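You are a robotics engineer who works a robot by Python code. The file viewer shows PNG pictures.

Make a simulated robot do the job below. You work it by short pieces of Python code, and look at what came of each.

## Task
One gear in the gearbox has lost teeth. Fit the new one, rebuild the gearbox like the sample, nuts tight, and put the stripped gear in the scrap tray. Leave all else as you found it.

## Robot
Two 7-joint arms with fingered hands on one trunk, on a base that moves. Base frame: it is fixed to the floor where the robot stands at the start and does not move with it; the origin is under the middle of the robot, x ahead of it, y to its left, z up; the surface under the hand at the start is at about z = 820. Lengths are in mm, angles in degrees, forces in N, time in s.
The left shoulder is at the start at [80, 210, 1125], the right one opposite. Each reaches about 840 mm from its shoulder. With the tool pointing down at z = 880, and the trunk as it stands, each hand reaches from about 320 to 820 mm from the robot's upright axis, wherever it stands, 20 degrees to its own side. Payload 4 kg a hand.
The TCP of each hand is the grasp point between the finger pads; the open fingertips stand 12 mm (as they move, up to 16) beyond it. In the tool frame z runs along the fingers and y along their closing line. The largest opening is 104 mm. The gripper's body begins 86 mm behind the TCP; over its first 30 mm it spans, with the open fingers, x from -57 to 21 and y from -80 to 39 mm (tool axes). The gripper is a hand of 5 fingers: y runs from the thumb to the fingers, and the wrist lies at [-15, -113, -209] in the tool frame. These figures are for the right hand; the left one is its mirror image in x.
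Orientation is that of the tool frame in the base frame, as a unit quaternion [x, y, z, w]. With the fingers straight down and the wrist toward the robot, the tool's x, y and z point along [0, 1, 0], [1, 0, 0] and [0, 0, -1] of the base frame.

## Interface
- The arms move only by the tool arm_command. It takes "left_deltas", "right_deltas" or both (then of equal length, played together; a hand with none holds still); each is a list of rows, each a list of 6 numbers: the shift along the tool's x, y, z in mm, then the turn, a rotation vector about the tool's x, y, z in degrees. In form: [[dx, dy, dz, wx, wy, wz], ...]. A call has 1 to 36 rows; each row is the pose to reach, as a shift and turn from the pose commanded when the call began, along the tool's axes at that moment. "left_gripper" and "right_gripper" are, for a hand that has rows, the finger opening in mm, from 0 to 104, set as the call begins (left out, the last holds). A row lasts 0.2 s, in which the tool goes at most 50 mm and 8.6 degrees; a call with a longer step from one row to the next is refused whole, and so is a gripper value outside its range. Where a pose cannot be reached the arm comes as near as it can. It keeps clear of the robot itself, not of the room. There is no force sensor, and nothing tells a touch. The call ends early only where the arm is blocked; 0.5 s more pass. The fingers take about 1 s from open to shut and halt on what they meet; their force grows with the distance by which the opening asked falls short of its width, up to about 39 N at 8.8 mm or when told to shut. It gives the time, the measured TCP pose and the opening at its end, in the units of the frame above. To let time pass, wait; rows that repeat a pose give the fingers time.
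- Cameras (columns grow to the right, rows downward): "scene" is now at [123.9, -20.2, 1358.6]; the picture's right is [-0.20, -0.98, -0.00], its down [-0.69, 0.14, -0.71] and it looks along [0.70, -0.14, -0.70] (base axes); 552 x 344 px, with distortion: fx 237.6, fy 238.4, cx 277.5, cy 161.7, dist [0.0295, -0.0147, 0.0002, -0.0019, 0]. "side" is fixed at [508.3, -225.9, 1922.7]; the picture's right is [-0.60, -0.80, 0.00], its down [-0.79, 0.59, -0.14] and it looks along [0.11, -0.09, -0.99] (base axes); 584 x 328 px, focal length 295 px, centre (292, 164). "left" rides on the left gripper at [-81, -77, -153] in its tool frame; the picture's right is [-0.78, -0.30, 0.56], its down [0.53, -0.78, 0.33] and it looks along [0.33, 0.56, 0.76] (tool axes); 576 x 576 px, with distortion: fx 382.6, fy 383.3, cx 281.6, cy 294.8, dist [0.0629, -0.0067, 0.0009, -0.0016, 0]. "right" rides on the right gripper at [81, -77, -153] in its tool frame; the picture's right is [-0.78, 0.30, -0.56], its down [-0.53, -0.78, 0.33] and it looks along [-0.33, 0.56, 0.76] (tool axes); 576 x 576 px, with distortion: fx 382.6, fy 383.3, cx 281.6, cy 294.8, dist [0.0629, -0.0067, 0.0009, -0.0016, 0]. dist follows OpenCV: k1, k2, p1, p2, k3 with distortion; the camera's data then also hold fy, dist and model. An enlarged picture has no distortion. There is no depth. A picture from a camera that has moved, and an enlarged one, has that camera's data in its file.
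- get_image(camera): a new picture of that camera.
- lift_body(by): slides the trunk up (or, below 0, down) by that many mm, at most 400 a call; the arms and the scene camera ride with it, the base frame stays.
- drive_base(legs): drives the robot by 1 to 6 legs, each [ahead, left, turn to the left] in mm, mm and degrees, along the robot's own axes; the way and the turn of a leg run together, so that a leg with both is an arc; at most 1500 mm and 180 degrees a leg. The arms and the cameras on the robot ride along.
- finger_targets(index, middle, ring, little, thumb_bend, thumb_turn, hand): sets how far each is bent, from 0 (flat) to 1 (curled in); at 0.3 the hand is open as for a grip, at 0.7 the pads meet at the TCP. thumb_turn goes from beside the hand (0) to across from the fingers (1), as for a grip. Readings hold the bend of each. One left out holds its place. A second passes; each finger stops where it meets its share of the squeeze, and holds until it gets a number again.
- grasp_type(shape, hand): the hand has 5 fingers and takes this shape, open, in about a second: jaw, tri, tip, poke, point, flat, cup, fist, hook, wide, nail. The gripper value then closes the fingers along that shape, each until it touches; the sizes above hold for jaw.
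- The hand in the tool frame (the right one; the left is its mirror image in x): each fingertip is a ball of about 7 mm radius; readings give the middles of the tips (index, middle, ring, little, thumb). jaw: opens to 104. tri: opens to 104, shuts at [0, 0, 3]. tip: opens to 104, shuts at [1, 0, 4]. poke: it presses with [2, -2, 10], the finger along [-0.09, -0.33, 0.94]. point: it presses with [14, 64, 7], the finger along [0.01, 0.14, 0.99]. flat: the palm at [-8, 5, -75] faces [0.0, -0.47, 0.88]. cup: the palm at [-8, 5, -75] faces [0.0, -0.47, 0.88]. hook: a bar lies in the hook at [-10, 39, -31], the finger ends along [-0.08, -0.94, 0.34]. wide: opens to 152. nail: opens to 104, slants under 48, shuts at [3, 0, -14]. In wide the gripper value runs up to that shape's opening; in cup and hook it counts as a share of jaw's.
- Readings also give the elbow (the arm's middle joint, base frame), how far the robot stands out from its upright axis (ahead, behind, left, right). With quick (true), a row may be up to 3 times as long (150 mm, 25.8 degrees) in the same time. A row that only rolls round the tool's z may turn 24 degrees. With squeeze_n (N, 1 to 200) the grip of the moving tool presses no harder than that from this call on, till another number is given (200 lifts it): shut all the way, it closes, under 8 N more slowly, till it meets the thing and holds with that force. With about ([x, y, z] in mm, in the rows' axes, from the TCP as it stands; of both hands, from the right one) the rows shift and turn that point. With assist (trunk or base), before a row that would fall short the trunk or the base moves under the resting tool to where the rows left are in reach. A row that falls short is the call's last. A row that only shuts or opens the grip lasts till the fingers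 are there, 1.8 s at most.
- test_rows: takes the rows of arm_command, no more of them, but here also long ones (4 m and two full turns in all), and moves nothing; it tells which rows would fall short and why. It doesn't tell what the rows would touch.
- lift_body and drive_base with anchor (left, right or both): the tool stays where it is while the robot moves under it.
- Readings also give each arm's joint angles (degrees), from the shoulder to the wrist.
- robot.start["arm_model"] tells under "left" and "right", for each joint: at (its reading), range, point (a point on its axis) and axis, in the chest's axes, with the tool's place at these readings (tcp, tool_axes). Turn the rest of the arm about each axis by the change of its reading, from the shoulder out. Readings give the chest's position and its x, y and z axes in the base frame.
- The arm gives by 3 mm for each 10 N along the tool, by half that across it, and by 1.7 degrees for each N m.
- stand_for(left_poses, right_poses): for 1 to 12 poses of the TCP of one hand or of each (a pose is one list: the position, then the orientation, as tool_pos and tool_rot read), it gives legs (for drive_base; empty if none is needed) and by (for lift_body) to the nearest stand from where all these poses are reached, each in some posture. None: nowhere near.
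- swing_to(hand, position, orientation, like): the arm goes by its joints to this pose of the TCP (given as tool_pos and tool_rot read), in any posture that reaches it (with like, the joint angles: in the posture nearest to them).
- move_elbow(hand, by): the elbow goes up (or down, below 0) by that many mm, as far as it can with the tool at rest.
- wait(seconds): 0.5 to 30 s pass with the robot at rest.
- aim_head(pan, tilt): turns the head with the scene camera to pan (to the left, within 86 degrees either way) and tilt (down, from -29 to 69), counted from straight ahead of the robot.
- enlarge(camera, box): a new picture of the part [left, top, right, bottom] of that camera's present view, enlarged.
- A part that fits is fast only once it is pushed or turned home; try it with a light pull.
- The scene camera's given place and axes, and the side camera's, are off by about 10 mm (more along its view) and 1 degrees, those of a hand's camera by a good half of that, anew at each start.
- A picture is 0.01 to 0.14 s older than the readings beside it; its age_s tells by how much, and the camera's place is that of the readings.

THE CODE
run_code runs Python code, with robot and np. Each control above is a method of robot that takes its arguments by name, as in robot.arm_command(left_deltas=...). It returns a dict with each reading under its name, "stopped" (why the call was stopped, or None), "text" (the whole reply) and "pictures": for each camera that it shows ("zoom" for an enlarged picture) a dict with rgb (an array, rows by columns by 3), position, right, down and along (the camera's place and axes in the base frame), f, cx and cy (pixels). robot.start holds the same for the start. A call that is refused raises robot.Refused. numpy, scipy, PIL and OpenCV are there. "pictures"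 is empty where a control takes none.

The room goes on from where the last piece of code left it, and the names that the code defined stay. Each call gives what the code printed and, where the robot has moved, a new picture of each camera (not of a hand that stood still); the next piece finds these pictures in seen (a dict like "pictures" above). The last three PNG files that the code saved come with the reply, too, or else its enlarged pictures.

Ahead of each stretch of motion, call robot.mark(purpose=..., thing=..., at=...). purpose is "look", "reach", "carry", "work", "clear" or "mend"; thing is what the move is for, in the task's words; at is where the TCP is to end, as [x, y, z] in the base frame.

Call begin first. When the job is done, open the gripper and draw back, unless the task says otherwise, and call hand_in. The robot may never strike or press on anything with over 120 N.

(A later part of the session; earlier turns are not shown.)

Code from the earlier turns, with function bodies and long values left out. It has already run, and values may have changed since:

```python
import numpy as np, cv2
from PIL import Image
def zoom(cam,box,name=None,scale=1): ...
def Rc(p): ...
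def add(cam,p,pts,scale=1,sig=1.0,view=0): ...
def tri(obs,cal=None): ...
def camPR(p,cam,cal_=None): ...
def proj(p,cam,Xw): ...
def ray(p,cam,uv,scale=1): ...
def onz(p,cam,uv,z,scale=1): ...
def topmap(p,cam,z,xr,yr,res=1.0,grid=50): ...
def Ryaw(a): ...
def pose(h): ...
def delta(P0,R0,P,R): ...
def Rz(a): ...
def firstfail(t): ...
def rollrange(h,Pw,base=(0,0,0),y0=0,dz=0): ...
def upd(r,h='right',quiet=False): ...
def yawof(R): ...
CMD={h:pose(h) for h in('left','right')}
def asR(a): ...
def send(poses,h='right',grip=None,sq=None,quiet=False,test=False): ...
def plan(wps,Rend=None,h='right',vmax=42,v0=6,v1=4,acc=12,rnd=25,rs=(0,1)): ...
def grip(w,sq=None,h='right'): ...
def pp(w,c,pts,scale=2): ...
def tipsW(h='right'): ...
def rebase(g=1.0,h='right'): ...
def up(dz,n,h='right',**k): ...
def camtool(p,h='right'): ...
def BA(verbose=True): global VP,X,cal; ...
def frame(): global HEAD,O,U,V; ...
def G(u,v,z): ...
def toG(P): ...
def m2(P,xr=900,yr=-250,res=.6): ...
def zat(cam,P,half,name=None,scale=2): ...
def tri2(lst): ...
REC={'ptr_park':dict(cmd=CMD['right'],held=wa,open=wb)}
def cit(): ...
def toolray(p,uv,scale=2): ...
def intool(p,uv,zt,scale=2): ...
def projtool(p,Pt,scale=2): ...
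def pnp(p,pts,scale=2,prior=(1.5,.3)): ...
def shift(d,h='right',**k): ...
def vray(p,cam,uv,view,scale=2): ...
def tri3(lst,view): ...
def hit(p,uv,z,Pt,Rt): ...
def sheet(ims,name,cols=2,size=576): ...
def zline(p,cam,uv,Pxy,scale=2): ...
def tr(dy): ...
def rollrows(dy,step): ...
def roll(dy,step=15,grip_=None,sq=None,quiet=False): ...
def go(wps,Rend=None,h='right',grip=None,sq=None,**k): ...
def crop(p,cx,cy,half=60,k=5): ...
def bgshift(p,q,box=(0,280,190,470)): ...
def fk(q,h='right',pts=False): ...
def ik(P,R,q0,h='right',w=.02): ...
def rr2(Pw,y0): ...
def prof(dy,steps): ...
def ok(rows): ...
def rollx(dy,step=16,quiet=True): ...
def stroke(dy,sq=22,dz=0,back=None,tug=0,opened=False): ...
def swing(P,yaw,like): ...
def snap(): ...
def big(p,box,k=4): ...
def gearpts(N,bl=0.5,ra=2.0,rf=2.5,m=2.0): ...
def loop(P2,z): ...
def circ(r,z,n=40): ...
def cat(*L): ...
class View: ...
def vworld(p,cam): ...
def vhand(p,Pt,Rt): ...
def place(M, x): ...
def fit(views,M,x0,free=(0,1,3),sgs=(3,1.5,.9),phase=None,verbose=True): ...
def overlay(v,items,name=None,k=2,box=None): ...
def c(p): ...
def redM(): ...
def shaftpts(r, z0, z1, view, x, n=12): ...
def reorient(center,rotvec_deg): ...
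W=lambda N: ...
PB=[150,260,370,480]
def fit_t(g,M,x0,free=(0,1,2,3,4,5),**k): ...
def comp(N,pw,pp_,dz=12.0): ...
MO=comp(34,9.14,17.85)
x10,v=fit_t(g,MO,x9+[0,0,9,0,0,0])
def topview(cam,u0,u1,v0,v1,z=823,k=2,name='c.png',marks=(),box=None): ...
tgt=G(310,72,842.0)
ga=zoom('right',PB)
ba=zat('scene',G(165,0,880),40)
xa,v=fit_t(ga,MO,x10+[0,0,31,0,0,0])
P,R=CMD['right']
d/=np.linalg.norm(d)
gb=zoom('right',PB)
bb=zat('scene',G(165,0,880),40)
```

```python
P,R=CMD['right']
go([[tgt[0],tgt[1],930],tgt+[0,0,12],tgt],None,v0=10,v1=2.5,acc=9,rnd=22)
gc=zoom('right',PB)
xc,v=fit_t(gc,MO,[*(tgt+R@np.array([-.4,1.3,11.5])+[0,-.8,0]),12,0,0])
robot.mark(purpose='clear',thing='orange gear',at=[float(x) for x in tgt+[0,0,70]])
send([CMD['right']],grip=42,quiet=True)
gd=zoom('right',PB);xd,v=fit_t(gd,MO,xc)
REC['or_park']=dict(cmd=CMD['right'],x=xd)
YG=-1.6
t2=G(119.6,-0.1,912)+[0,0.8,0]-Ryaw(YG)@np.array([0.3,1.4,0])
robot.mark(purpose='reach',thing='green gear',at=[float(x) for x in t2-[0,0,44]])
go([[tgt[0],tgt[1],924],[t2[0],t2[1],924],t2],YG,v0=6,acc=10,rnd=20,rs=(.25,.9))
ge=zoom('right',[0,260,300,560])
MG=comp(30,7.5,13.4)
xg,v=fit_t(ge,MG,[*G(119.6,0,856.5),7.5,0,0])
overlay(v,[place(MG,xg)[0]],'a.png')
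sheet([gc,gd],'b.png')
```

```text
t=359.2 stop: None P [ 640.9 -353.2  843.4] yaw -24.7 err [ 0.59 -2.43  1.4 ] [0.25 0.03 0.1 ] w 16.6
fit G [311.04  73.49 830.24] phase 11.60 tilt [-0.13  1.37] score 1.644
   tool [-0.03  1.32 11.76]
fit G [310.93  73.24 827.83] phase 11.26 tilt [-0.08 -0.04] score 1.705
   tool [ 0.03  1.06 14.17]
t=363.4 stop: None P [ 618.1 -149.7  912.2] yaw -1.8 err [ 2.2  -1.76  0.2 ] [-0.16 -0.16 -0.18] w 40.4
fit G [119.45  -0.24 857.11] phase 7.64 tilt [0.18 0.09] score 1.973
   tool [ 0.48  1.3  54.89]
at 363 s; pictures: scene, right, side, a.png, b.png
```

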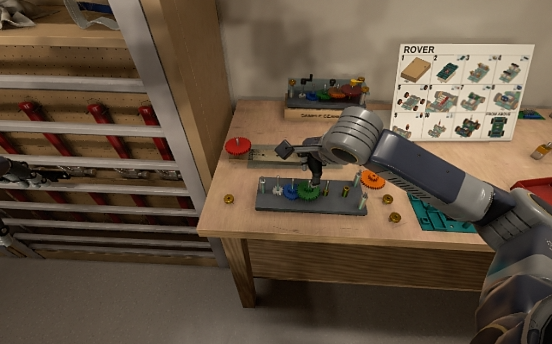

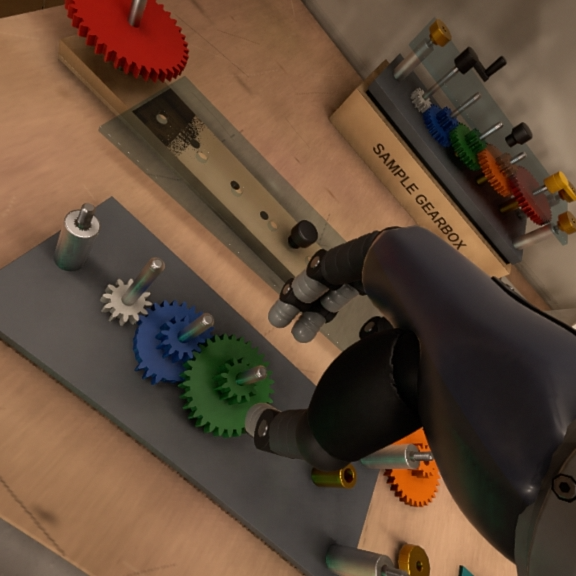

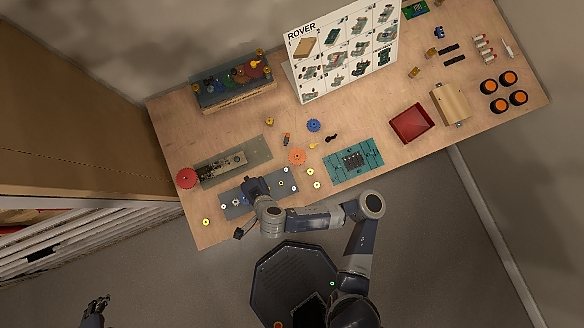

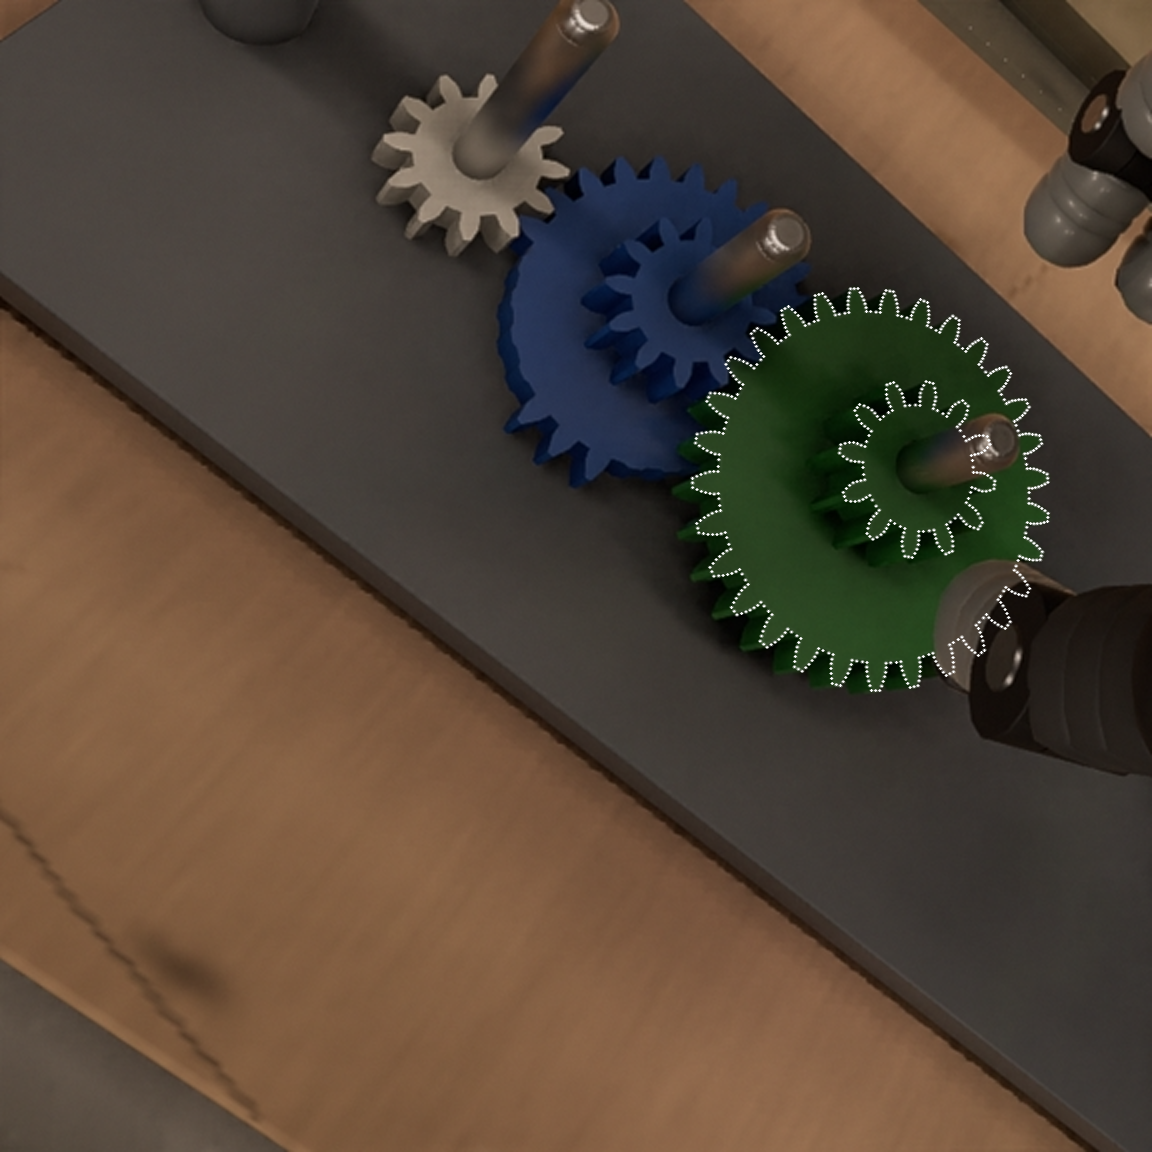

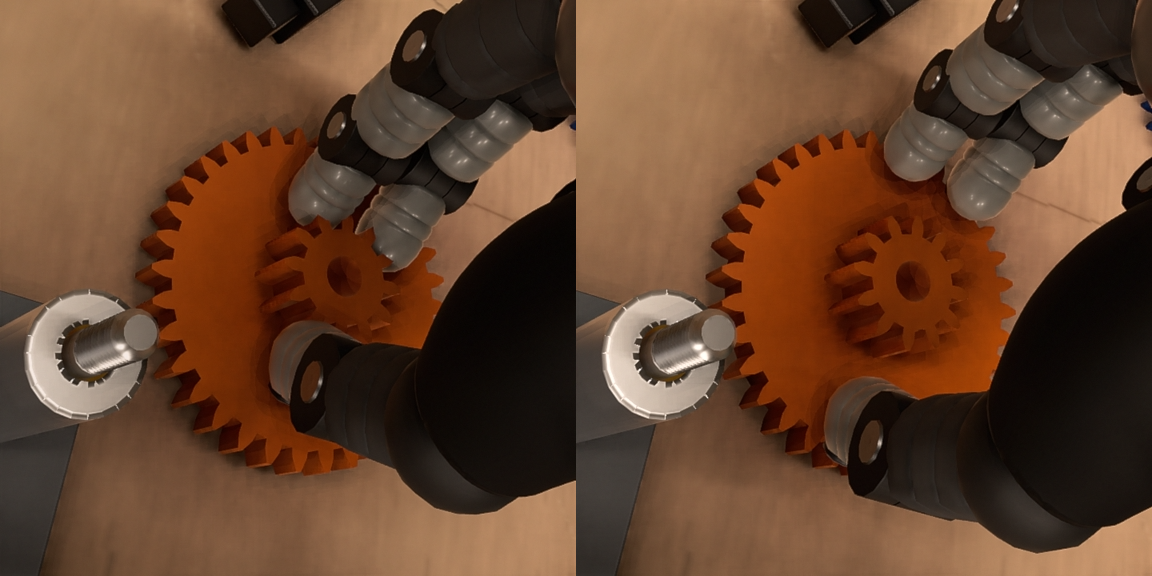

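```python
P,R=CMD['right']
tgt=P+R@np.array([0.15,-0.05,0])-[0,0,43.3]
robot.mark(purpose='reach',thing='green gear',at=[float(x) for x in tgt])
go([tgt],None,v0=6,v1=3,acc=7)
g8=zoom('right',PB);x8,v8=fit_t(g8,MG,xg)
grip(10,14)
g9=zoom('right',PB);x9,v9=fit_t(g9,MG,x8)
REC['gr_pick']=dict(cmd=CMD['right'],x=x9,x0=x8)
dd=x8[:3]-x9[:3];dd[2]=0;print(dd)
if np.linalg.norm(dd)<1.2:
    P,R=CMD['right']
    robot.mark(purpose='carry',thing='green gear',at=[float(x) for x in P+[0,0,60]])
    send([(P+dd+[0,0,d],R) for d in(2,6,11,16)])
g=zoom('right',PB,'a.png',2);x10,v=fit_t(g,MG,x9+[0,0,CMD['right'][0][2]-tgt[2],0,0,0])
b=zat('scene',G(119,0,870),40,'b.png')
```

```text
t=364.6 stop: None P [ 617.3 -148.7  868.6] yaw -1.8 err [ 1.45 -0.91 -0.1 ] [-0.16 -0.16 -0.18] w 40.4
fit G [119.51   0.09 856.66] phase 7.67 tilt [ 0.21 -0.08] score 1.621
   tool [ 0.2   1.66 12.04]
t=365.9 stop: None P [ 617.4 -148.7  868.6] yaw -1.8 err [ 1.55 -0.91 -0.1 ] [-0.17 -0.32 -0.18] w 18.1
 tips [9.4, 14.7, 3.9] [-9.2, 15.2, 4.6] [-0.6, -18.6, 1.7]
fit G [119.68  -0.16 857.2 ] phase 6.91 tilt [-0.72  0.2 ] score 1.599
   tool [ 0.08  1.38 11.5 ]
[0.29 0.11 0.  ]
t=367.1 stop: None P [ 618.2 -148.6  885.3] yaw -1.8 err [ 2.06 -0.92  0.6 ] [-0.16 -0.16 -0.18] w 18.1
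fit G [119.58  -0.16 873.28] phase 7.24 tilt [-0.79  0.81] score 1.617
   tool [ 0.06  1.12 11.42]
at 367 s; pictures: scene, right, side, a.png, b.png
```

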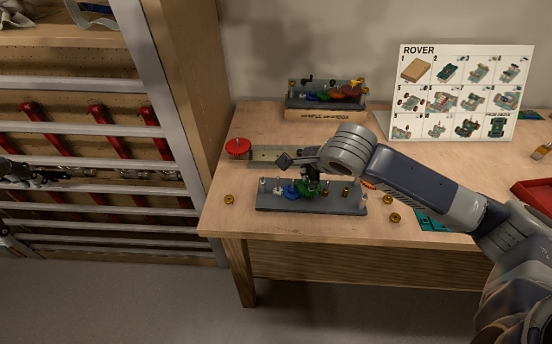

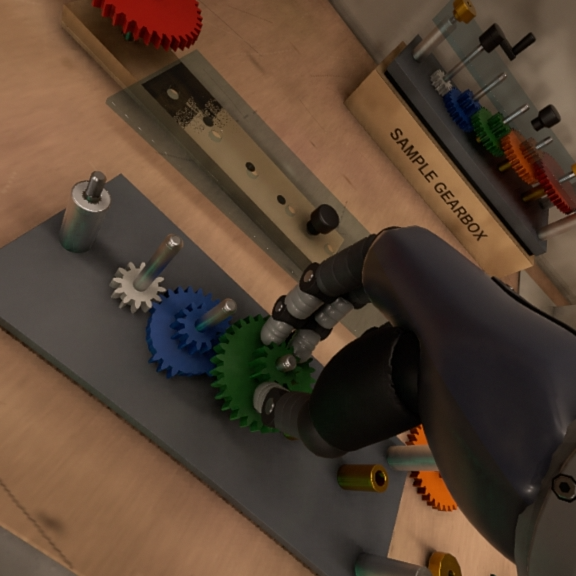

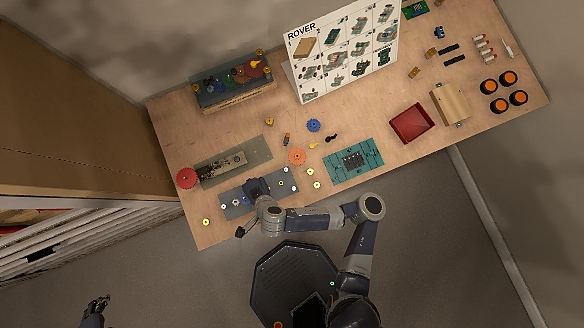

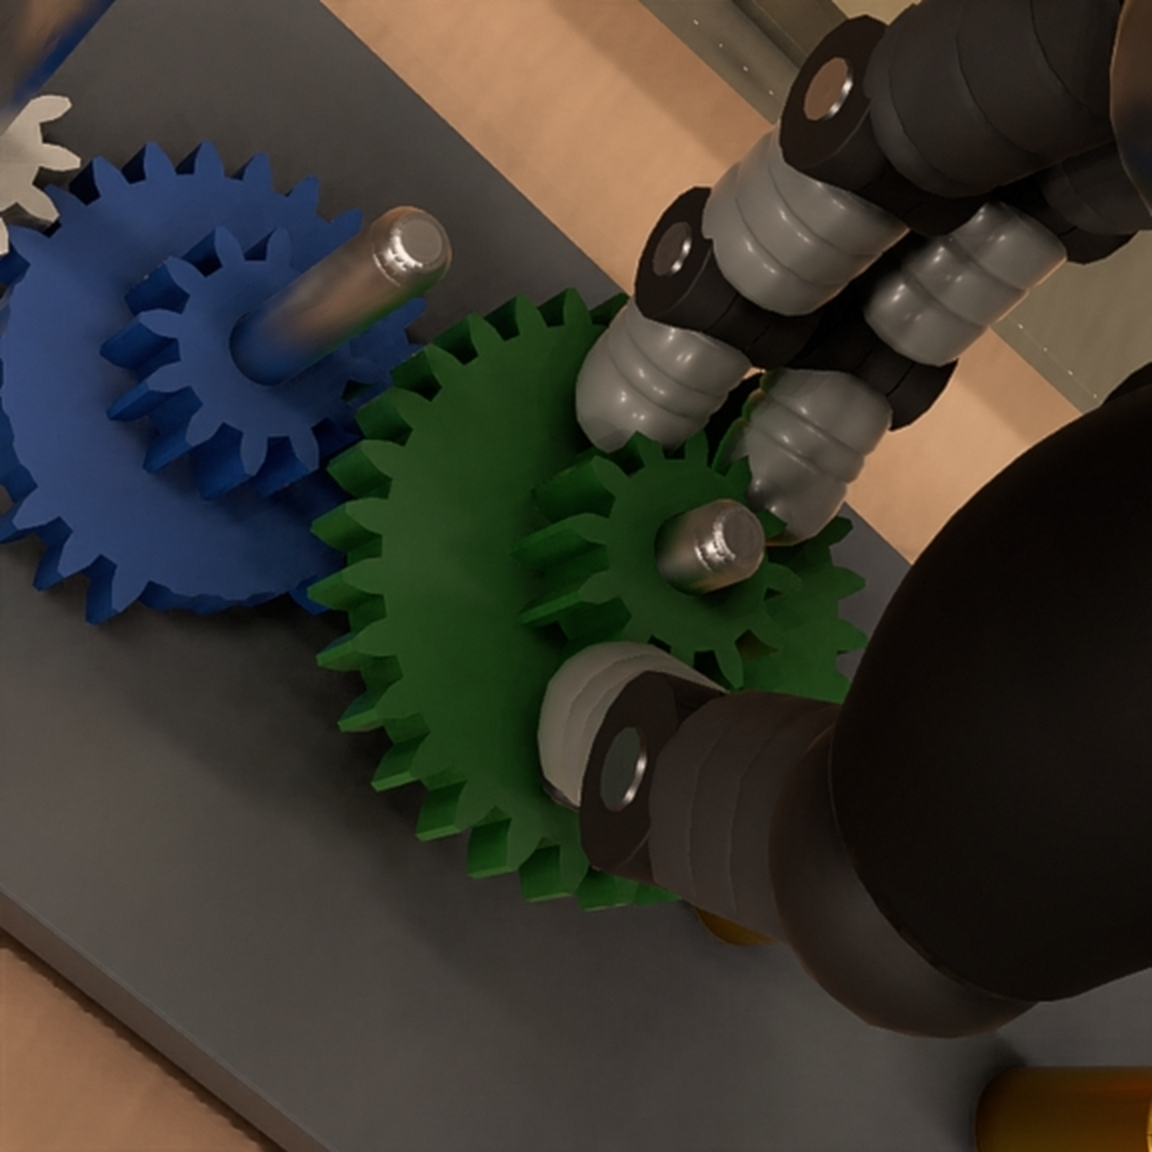

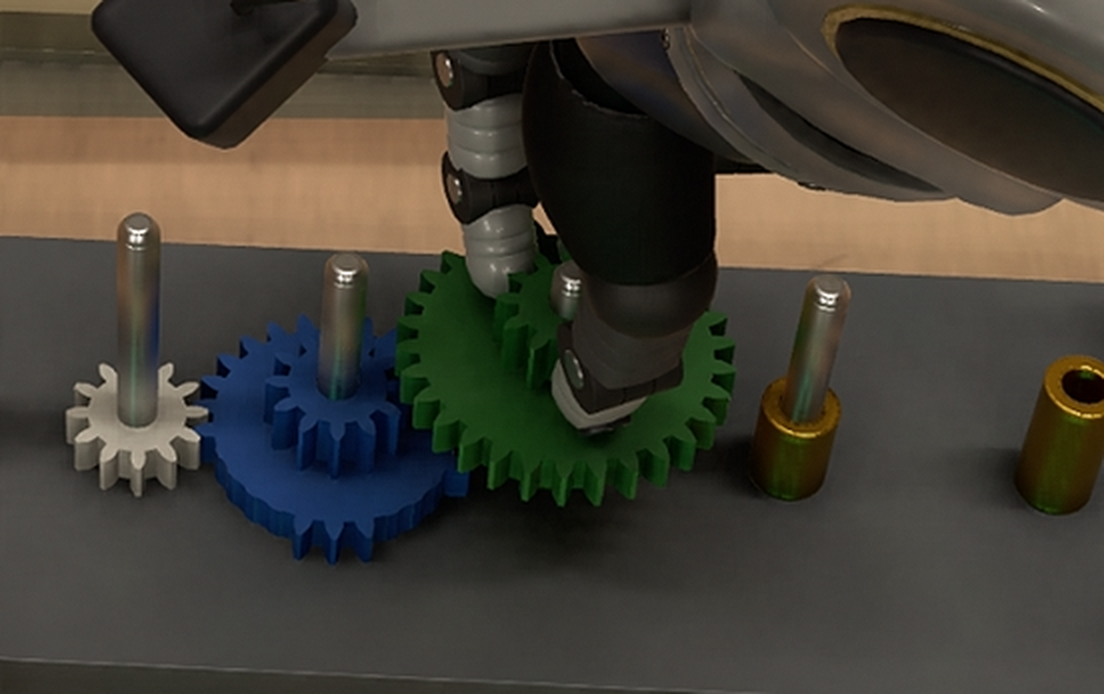

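```python
P,R=CMD['right']
tgt=G(-84,44,840.5)
robot.mark(purpose='carry',thing='green gear',at=[float(x) for x in tgt])
send([(P+[0,0,d],R) for d in(5,12,19,26,33)],quiet=True)
ga=zoom('right',PB);ba=zat('scene',G(119,0,880),40)
xa,v=fit_t(ga,MG,x10+[0,0,33,0,0,0])
P,R=CMD['right'];d=(tgt-P);d[2]=0;d/=np.linalg.norm(d)
send([(P+[0,0,6],R),(P+[0,0,12]+1.5*d,R),(P+[0,0,15]+6*d,R)],quiet=True)
gb=zoom('right',PB);bb=zat('scene',G(119,0,880),40)
xb,v=fit_t(gb,MG,xa+[*(6*d[:2]),15,0,0,0])
sheet([ba,bb],'a.png',2,640)
```

```text
fit G [119.88  -0.19 906.24] phase 7.73 tilt [-0.72  0.64] score 1.669
   tool [-0.23  1.02 11.46]
fit G [114.19   0.97 921.33] phase 8.21 tilt [-0.41  0.48] score 1.667
   tool [-0.35  0.84 11.37]
at 369 s; pictures: scene, right, side, a.png
```

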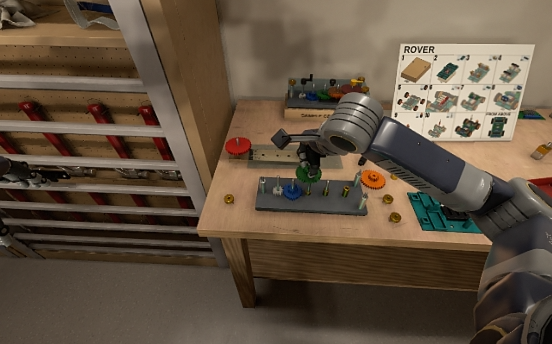

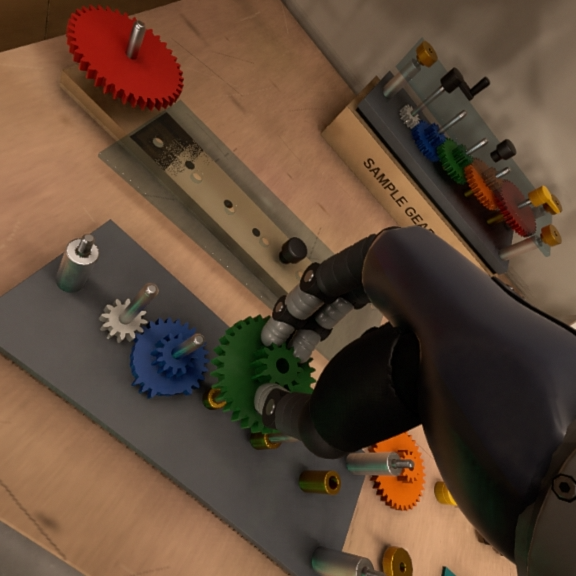

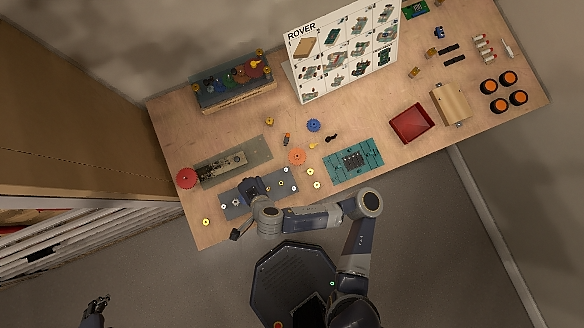

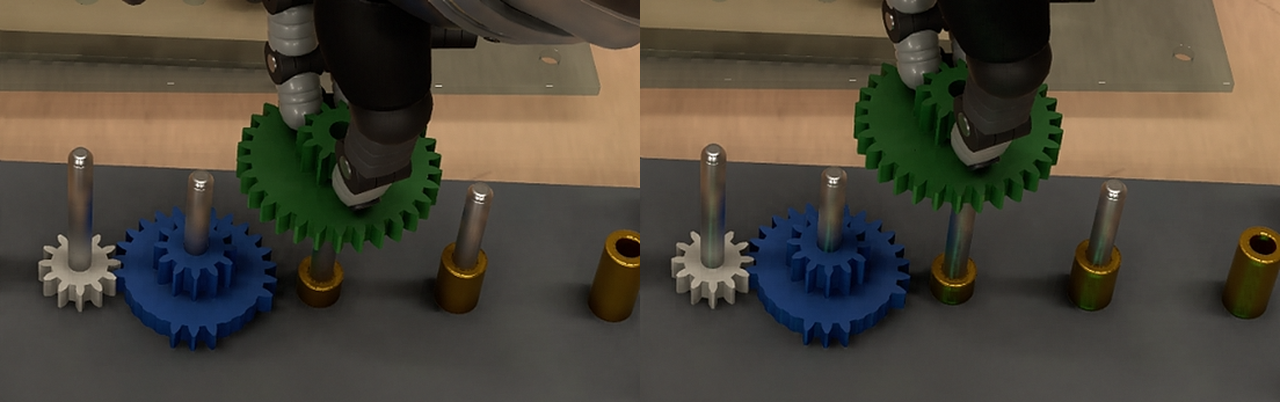

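```python
P,R=CMD['right']
go([[tgt[0],tgt[1],933],tgt+[0,0,12],tgt],None,v0=10,v1=2.5,acc=9,rnd=24)
gc=zoom('right',PB)
xc,v=fit_t(gc,MG,[*(tgt+R@np.array([-.3,.9,11.5])+[0,-.8,0]),8,0,0])
robot.mark(purpose='clear',thing='green gear',at=[float(x) for x in tgt+[0,0,70]])
send([CMD['right']],grip=40,quiet=True)
gd=zoom('right',PB);xd,v=fit_t(gd,MG,xc)
REC['gr_park']=dict(cmd=CMD['right'],x=xd)
YB=0.2
t2=G(77.8,0.7,914)+[0,0.8,0]-Ryaw(YB)@np.array([0.15,1.3,0])
robot.mark(purpose='reach',thing='stripped blue gear',at=[float(x) for x in t2-[0,0,55]])
go([[tgt[0],tgt[1],927],[t2[0],t2[1],927],t2],YB,v0=6,acc=10,rnd=20,rs=(.25,.9))
ge=zoom('right',[0,260,300,560])
MB=comp(26,12.8,15.2)
xbl,v=fit_t(ge,MB,[*G(77.8,0.7,846.7),12.8,0,0])
overlay(v,[place(MB,xbl)[0]],'a.png')
sheet([gc,gd],'b.png')
```

```text
t=372.0 stop: None P [712.6  36.5 839.6] yaw -1.8 err [ 2.43 -1.5  -0.9 ] [-0.16 -0.16 -0.18] w 18.2
fit G [-83.1   45.19 829.15] phase 8.27 tilt [0.29 0.19] score 1.599
   tool [-0.34  0.95 11.35]
fit G [-82.9   44.92 828.71] phase 8.48 tilt [0.28 0.06] score 1.666
   tool [-0.47  0.63 11.79]
t=375.9 stop: None P [ 629.5 -107.9  913.1] yaw 0.3 err [ 2.43 -0.38 -0.9 ] [0.08 0.24 0.12] w 39.9
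fit G [ 78.44   1.13 846.55] phase 13.96 tilt [ 0.05 -0.5 ] score 1.796
   tool [-0.58  1.56 67.45]
at 376 s; pictures: scene, right, side, a.png, b.png
```

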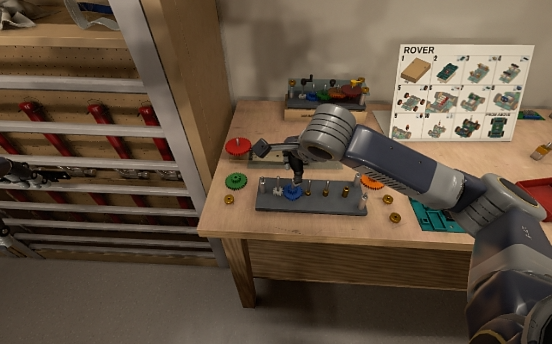

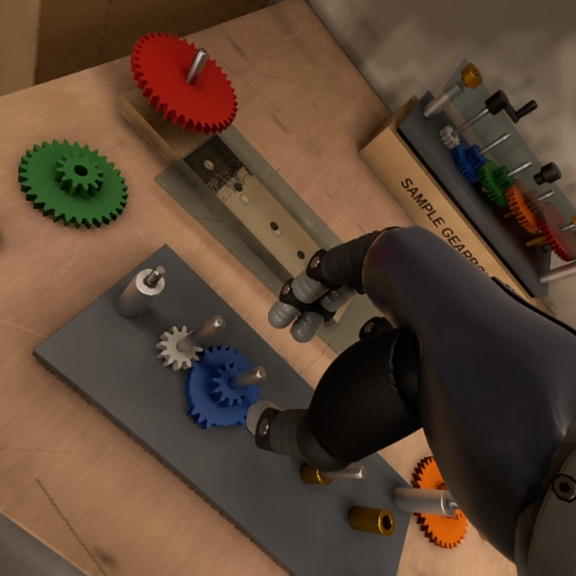

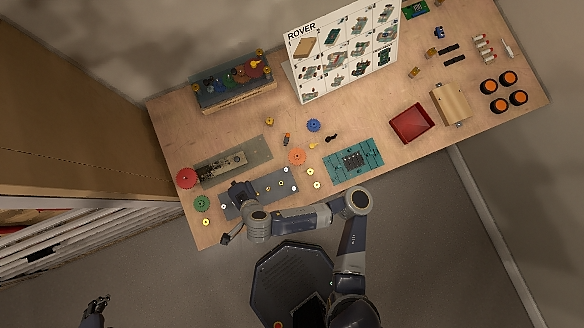

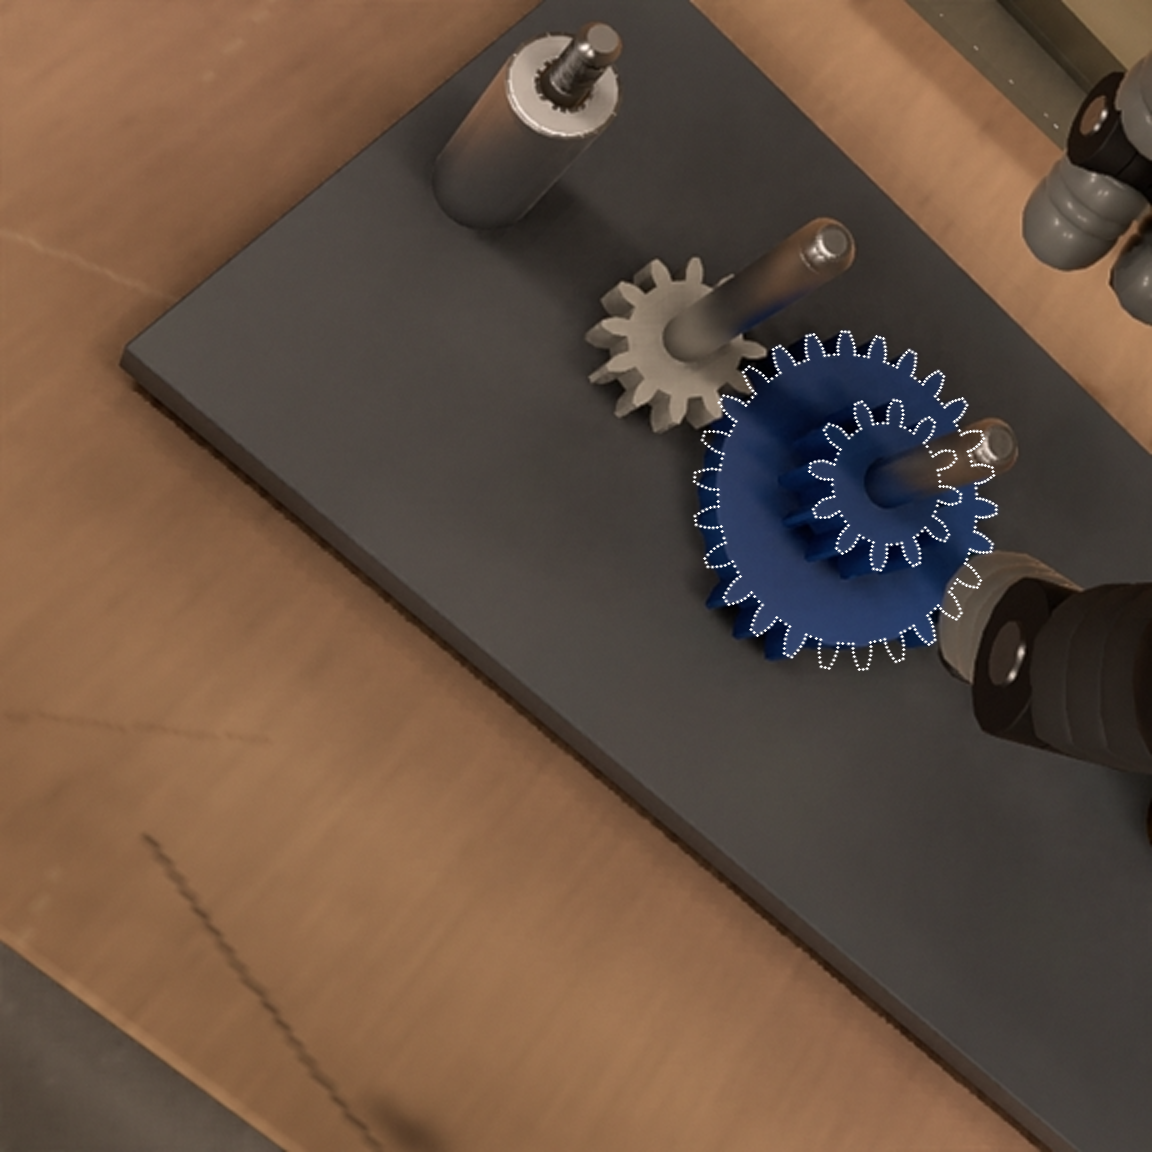

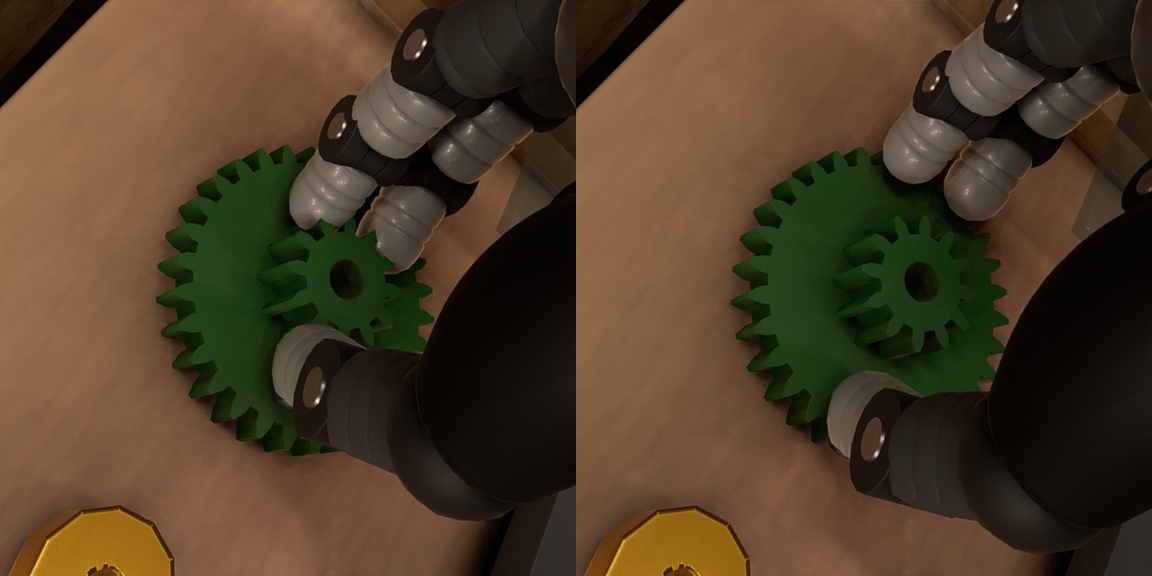

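```python
P,R=CMD['right']
tgt=P+R@np.array([-0.55,0.25,0])-[0,0,55.7]
robot.mark(purpose='reach',thing='stripped blue gear',at=[float(x) for x in tgt])
go([tgt],None,v0=6,v1=3,acc=7)
g8=zoom('right',PB);x8,v8=fit_t(g8,MB,xbl)
grip(10,14)
g9=zoom('right',PB);x9,v9=fit_t(g9,MB,x8)
REC['bl_pick']=dict(cmd=CMD['right'],x=x9,x0=x8)
dd=x8[:3]-x9[:3];dd[2]=0;print(dd)
if np.linalg.norm(dd)<1.2:
    P,R=CMD['right']
    robot.mark(purpose='carry',thing='stripped blue gear',at=[float(x) for x in P+[0,0,70]])
    send([(P+dd+[0,0,d],R) for d in(2,5,10,16,22)])
g=zoom('right',PB,'a.png',2);x10,v=fit_t(g,MB,x9+[0,0,CMD['right'][0][2]-tgt[2],0,0,0])
b=zat('scene',G(78,0,870),40,'b.png')
t=zoom('side',[370,85,450,160],'c.png',2)
```

```text
t=377.2 stop: None P [ 627.8 -109.   856.5] yaw 0.2 err [ 0.48 -0.93 -1.8 ] [-0.    0.32 -0.04] w 39.9
fit G [ 77.52   0.57 847.09] phase 13.85 tilt [-0.04 -0.33] score 1.535
   tool [ 1.01  0.99 11.21]
t=378.5 stop: None P [ 627.9 -108.8  856.9] yaw 0.2 err [ 0.58 -0.73 -1.4 ] [-0.    0.32 -0.04] w 17.9
 tips [8.5, 14.9, 3.5] [-8.6, 15.0, 4.2] [-0.1, -18.4, 2.9]
fit G [ 78.2    0.59 846.74] phase 12.53 tilt [-0.14  0.53] score 1.322
   tool [ 0.34  0.84 11.56]
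[0.15 0.67 0.  ]
t=379.9 stop: None P [ 628.3 -107.7  880.7] yaw 0.3 err [ 0.83 -0.3   0.4 ] [-0.    0.32  0.12] w 17.4
fit G [ 77.94   0.66 868.39] phase 13.83 tilt [-0.16  0.97] score 1.305
   tool [-0.1   0.82 11.91]
at 380 s; pictures: scene, right, side, a.png, b.png, c.png
```

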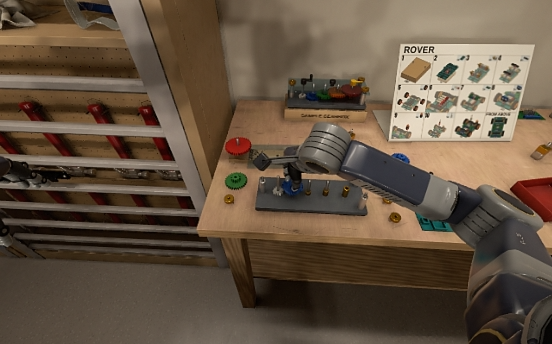

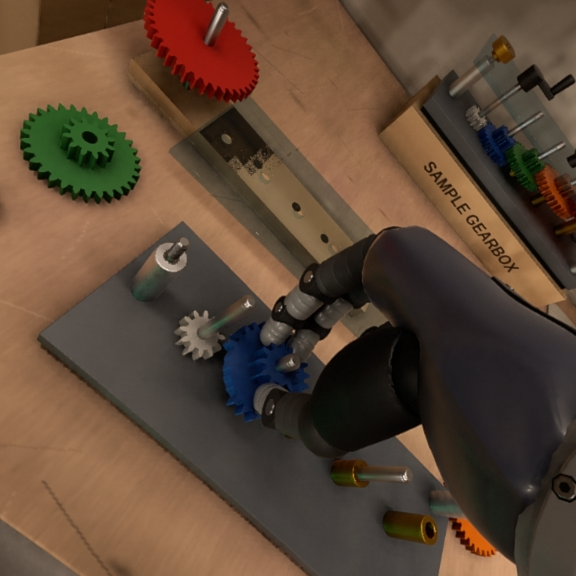

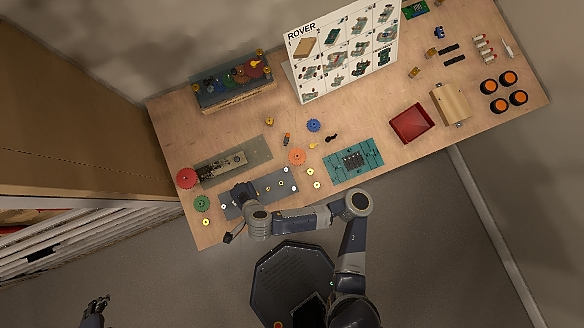

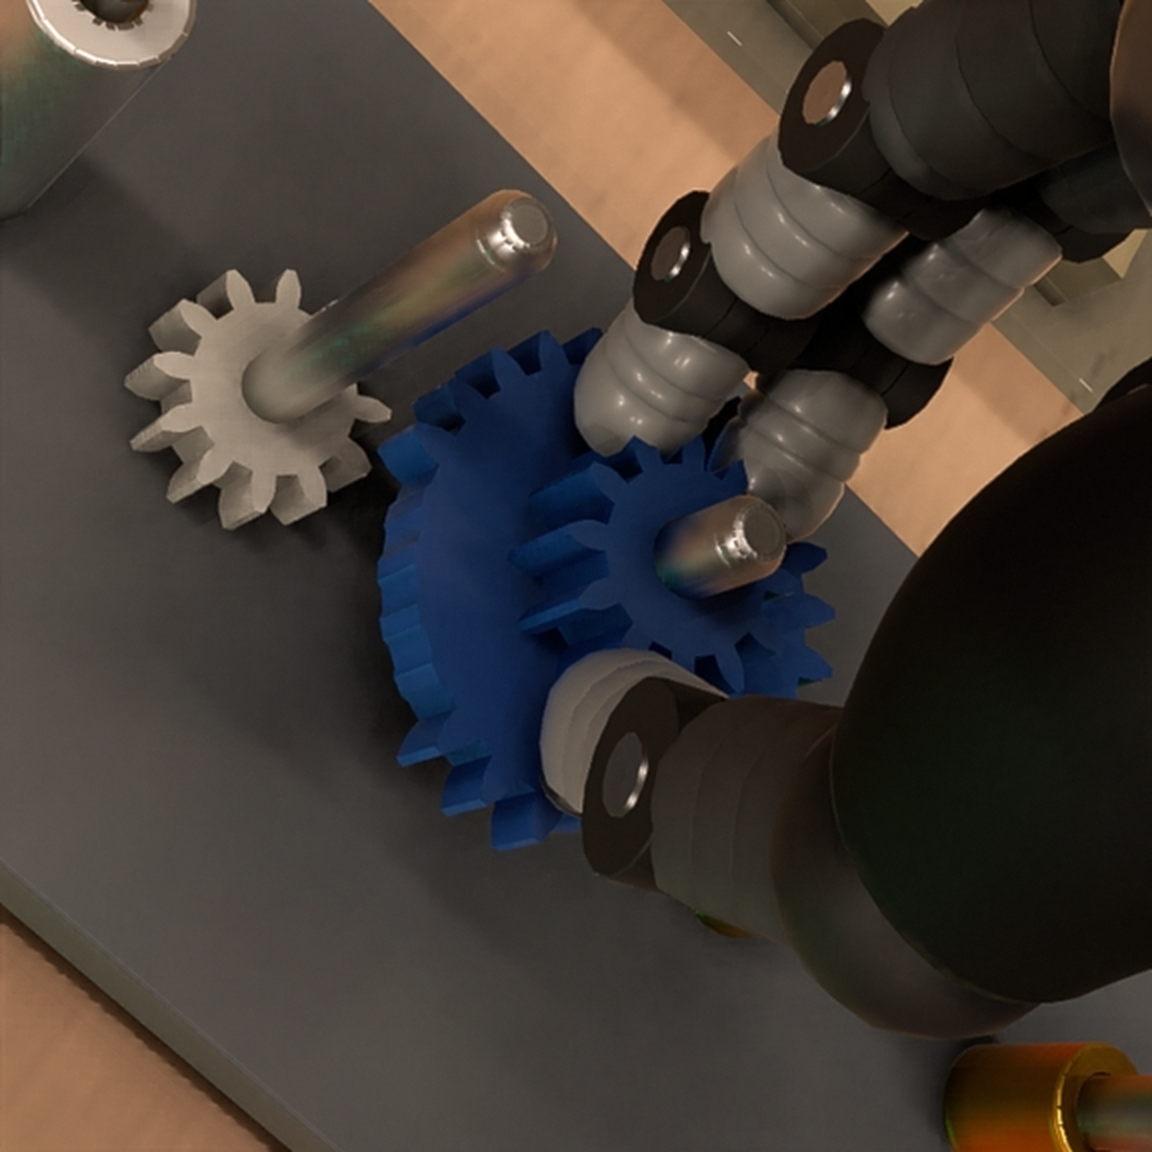

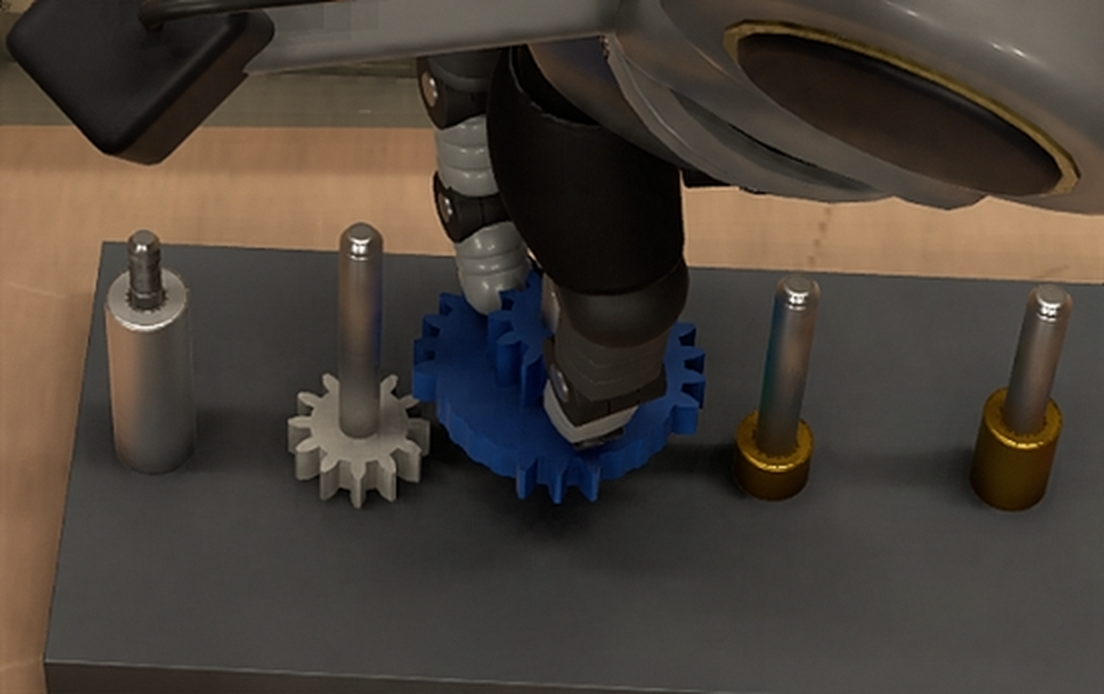

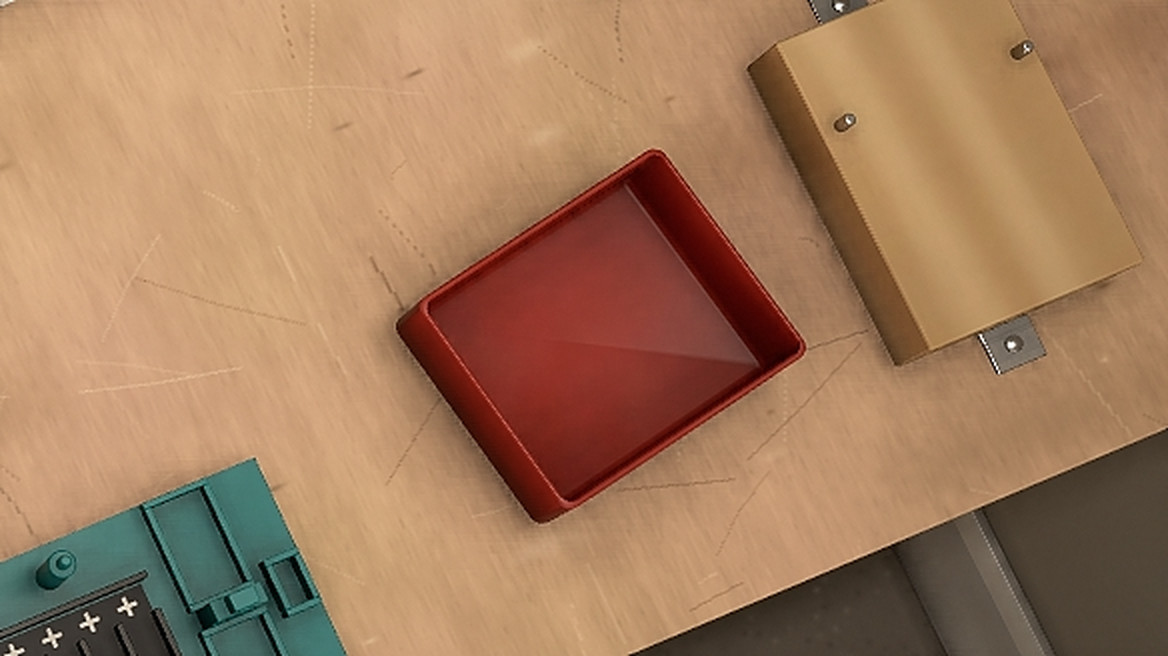

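```python
b0=onz(t,'side',(396,327),821,2);b1=onz(t,'side',(540,526),821,2)
print(b0,b1,zline(t,'side',np.array((420,301)),b0),zline(t,'side',np.array((567,509)),b1))
zr=zline(t,'side',np.array((420,301)),b0)[0]
cs=np.array([onz(t,'side',u,zr,2) for u in((420,301),(657,146),(809,349),(567,509))]);print(cs,cs.mean(0),toG(cs.mean(0)),[np.linalg.norm(cs[i]-cs[i-1]) for i in range(4)])
print(onz(t,'side',(628,183),824,2),onz(t,'side',(760,367),824,2))
TR=cs.mean(0)
print('block',onz(t,'side',(748,68),821,2),onz(t,'side',(897,365),821,2),zline(t,'side',np.array((777,43)),onz(t,'side',(748,68),821,2)))
ts=zoom('scene',[472,150,552,230],'a.png',2)
pp(ts,'scene',{str(i):c for i,c in enumerate(cs)})
for yaw in(-35,-45,-55,-65):
    Rr=Ryaw(yaw);Pp=np.array([TR[0],TR[1],845]);w=Pp+Rr@np.array([-15,-113,-209]);print(yaw,w,np.linalg.norm(w-[199,-180,1115]))
```

```text
[ 537.81 -713.02  821.  ] [ 431.24 -706.75  821.  ] (np.float64(856.13), array([2.8, 3.2])) (np.float64(852.35), array([1.1, 2.2]))
[[ 539.62 -712.98  856.13]
 [ 531.84 -838.4   856.13]
 [ 424.32 -832.34  856.13]
 [ 432.53 -705.27  856.13]] [ 482.07 -772.24  856.13] [757.46  22.39 856.13] [np.float64(107.36589960576079), np.float64(125.65582476615357), np.float64(107.69136909463433), np.float64(127.33293657753681)]
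[ 527.16 -835.54  824.  ] [ 428.43 -828.07  824.  ]
block [ 536.04 -914.43  821.  ] [ 392.91 -878.54  821.  ] (np.float64(849.07), array([0.6, 0.8]))
scene {'0': [618.0, 264.0], '1': [973.0, 225.0], '3': [942.0, 558.0]}
-35 [ 380.91 -719.72 1054.  ] 572.8055735124042
-45 [ 391.56 -702.95 1054.  ] 560.6040391061331
-55 [ 404.97 -688.28 1054.  ] 551.813824520984
-65 [ 420.72 -676.17 1054.  ] 546.8712475003307
at 380 s; pictures: a.png
```

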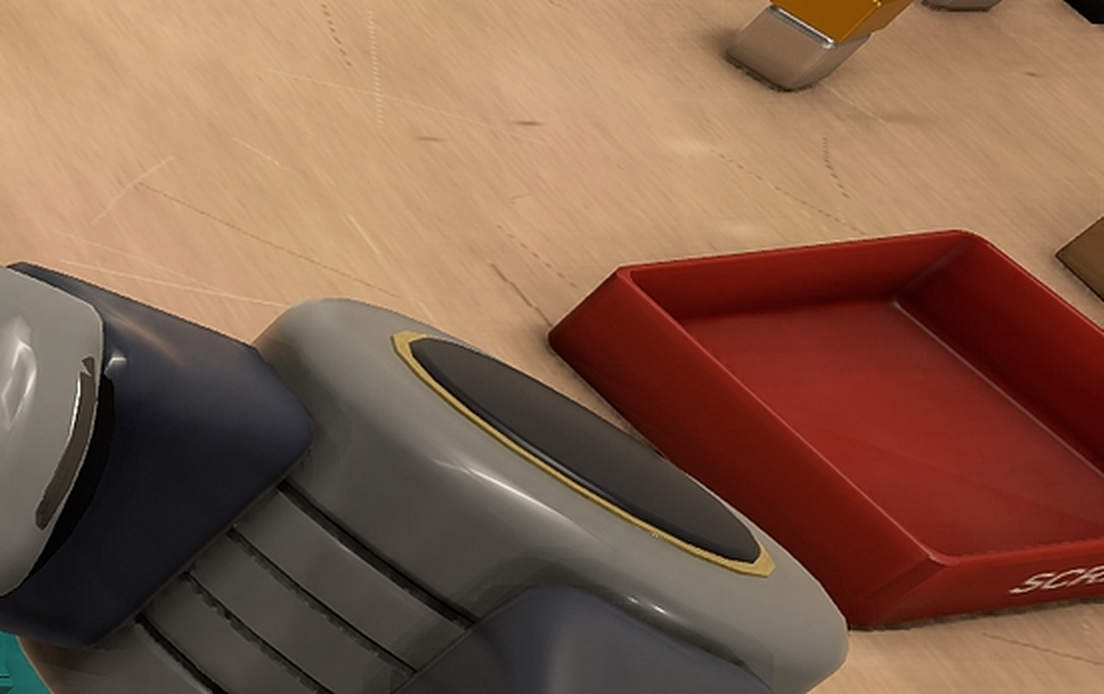

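```python
P,R=CMD['right']
tgt=np.array([TR[0]+1,TR[1]+6,846.0])
robot.mark(purpose='carry',thing='stripped blue gear',at=[float(x) for x in tgt])
d=(tgt-P);d[2]=0;d/=np.linalg.norm(d)
send([(P+[0,0,z],R) for z in(5,12,19,26,33,40,46)]+[(P+[0,0,50]+2*d,R)],quiet=True)
ga=zoom('right',PB);ba=zat('scene',G(78,0,880),40)
xa,v=fit_t(ga,MB,x10+[*(2*d[:2]),50,0,0,0])
sheet([ga,ba],'a.png',2,640)
```

```text
fit G [ 79.9    0.62 918.58] phase 13.88 tilt [-0.18  1.07] score 1.446
   tool [-0.03  0.73 11.72]
at 382 s; pictures: scene, right, side, a.png
```

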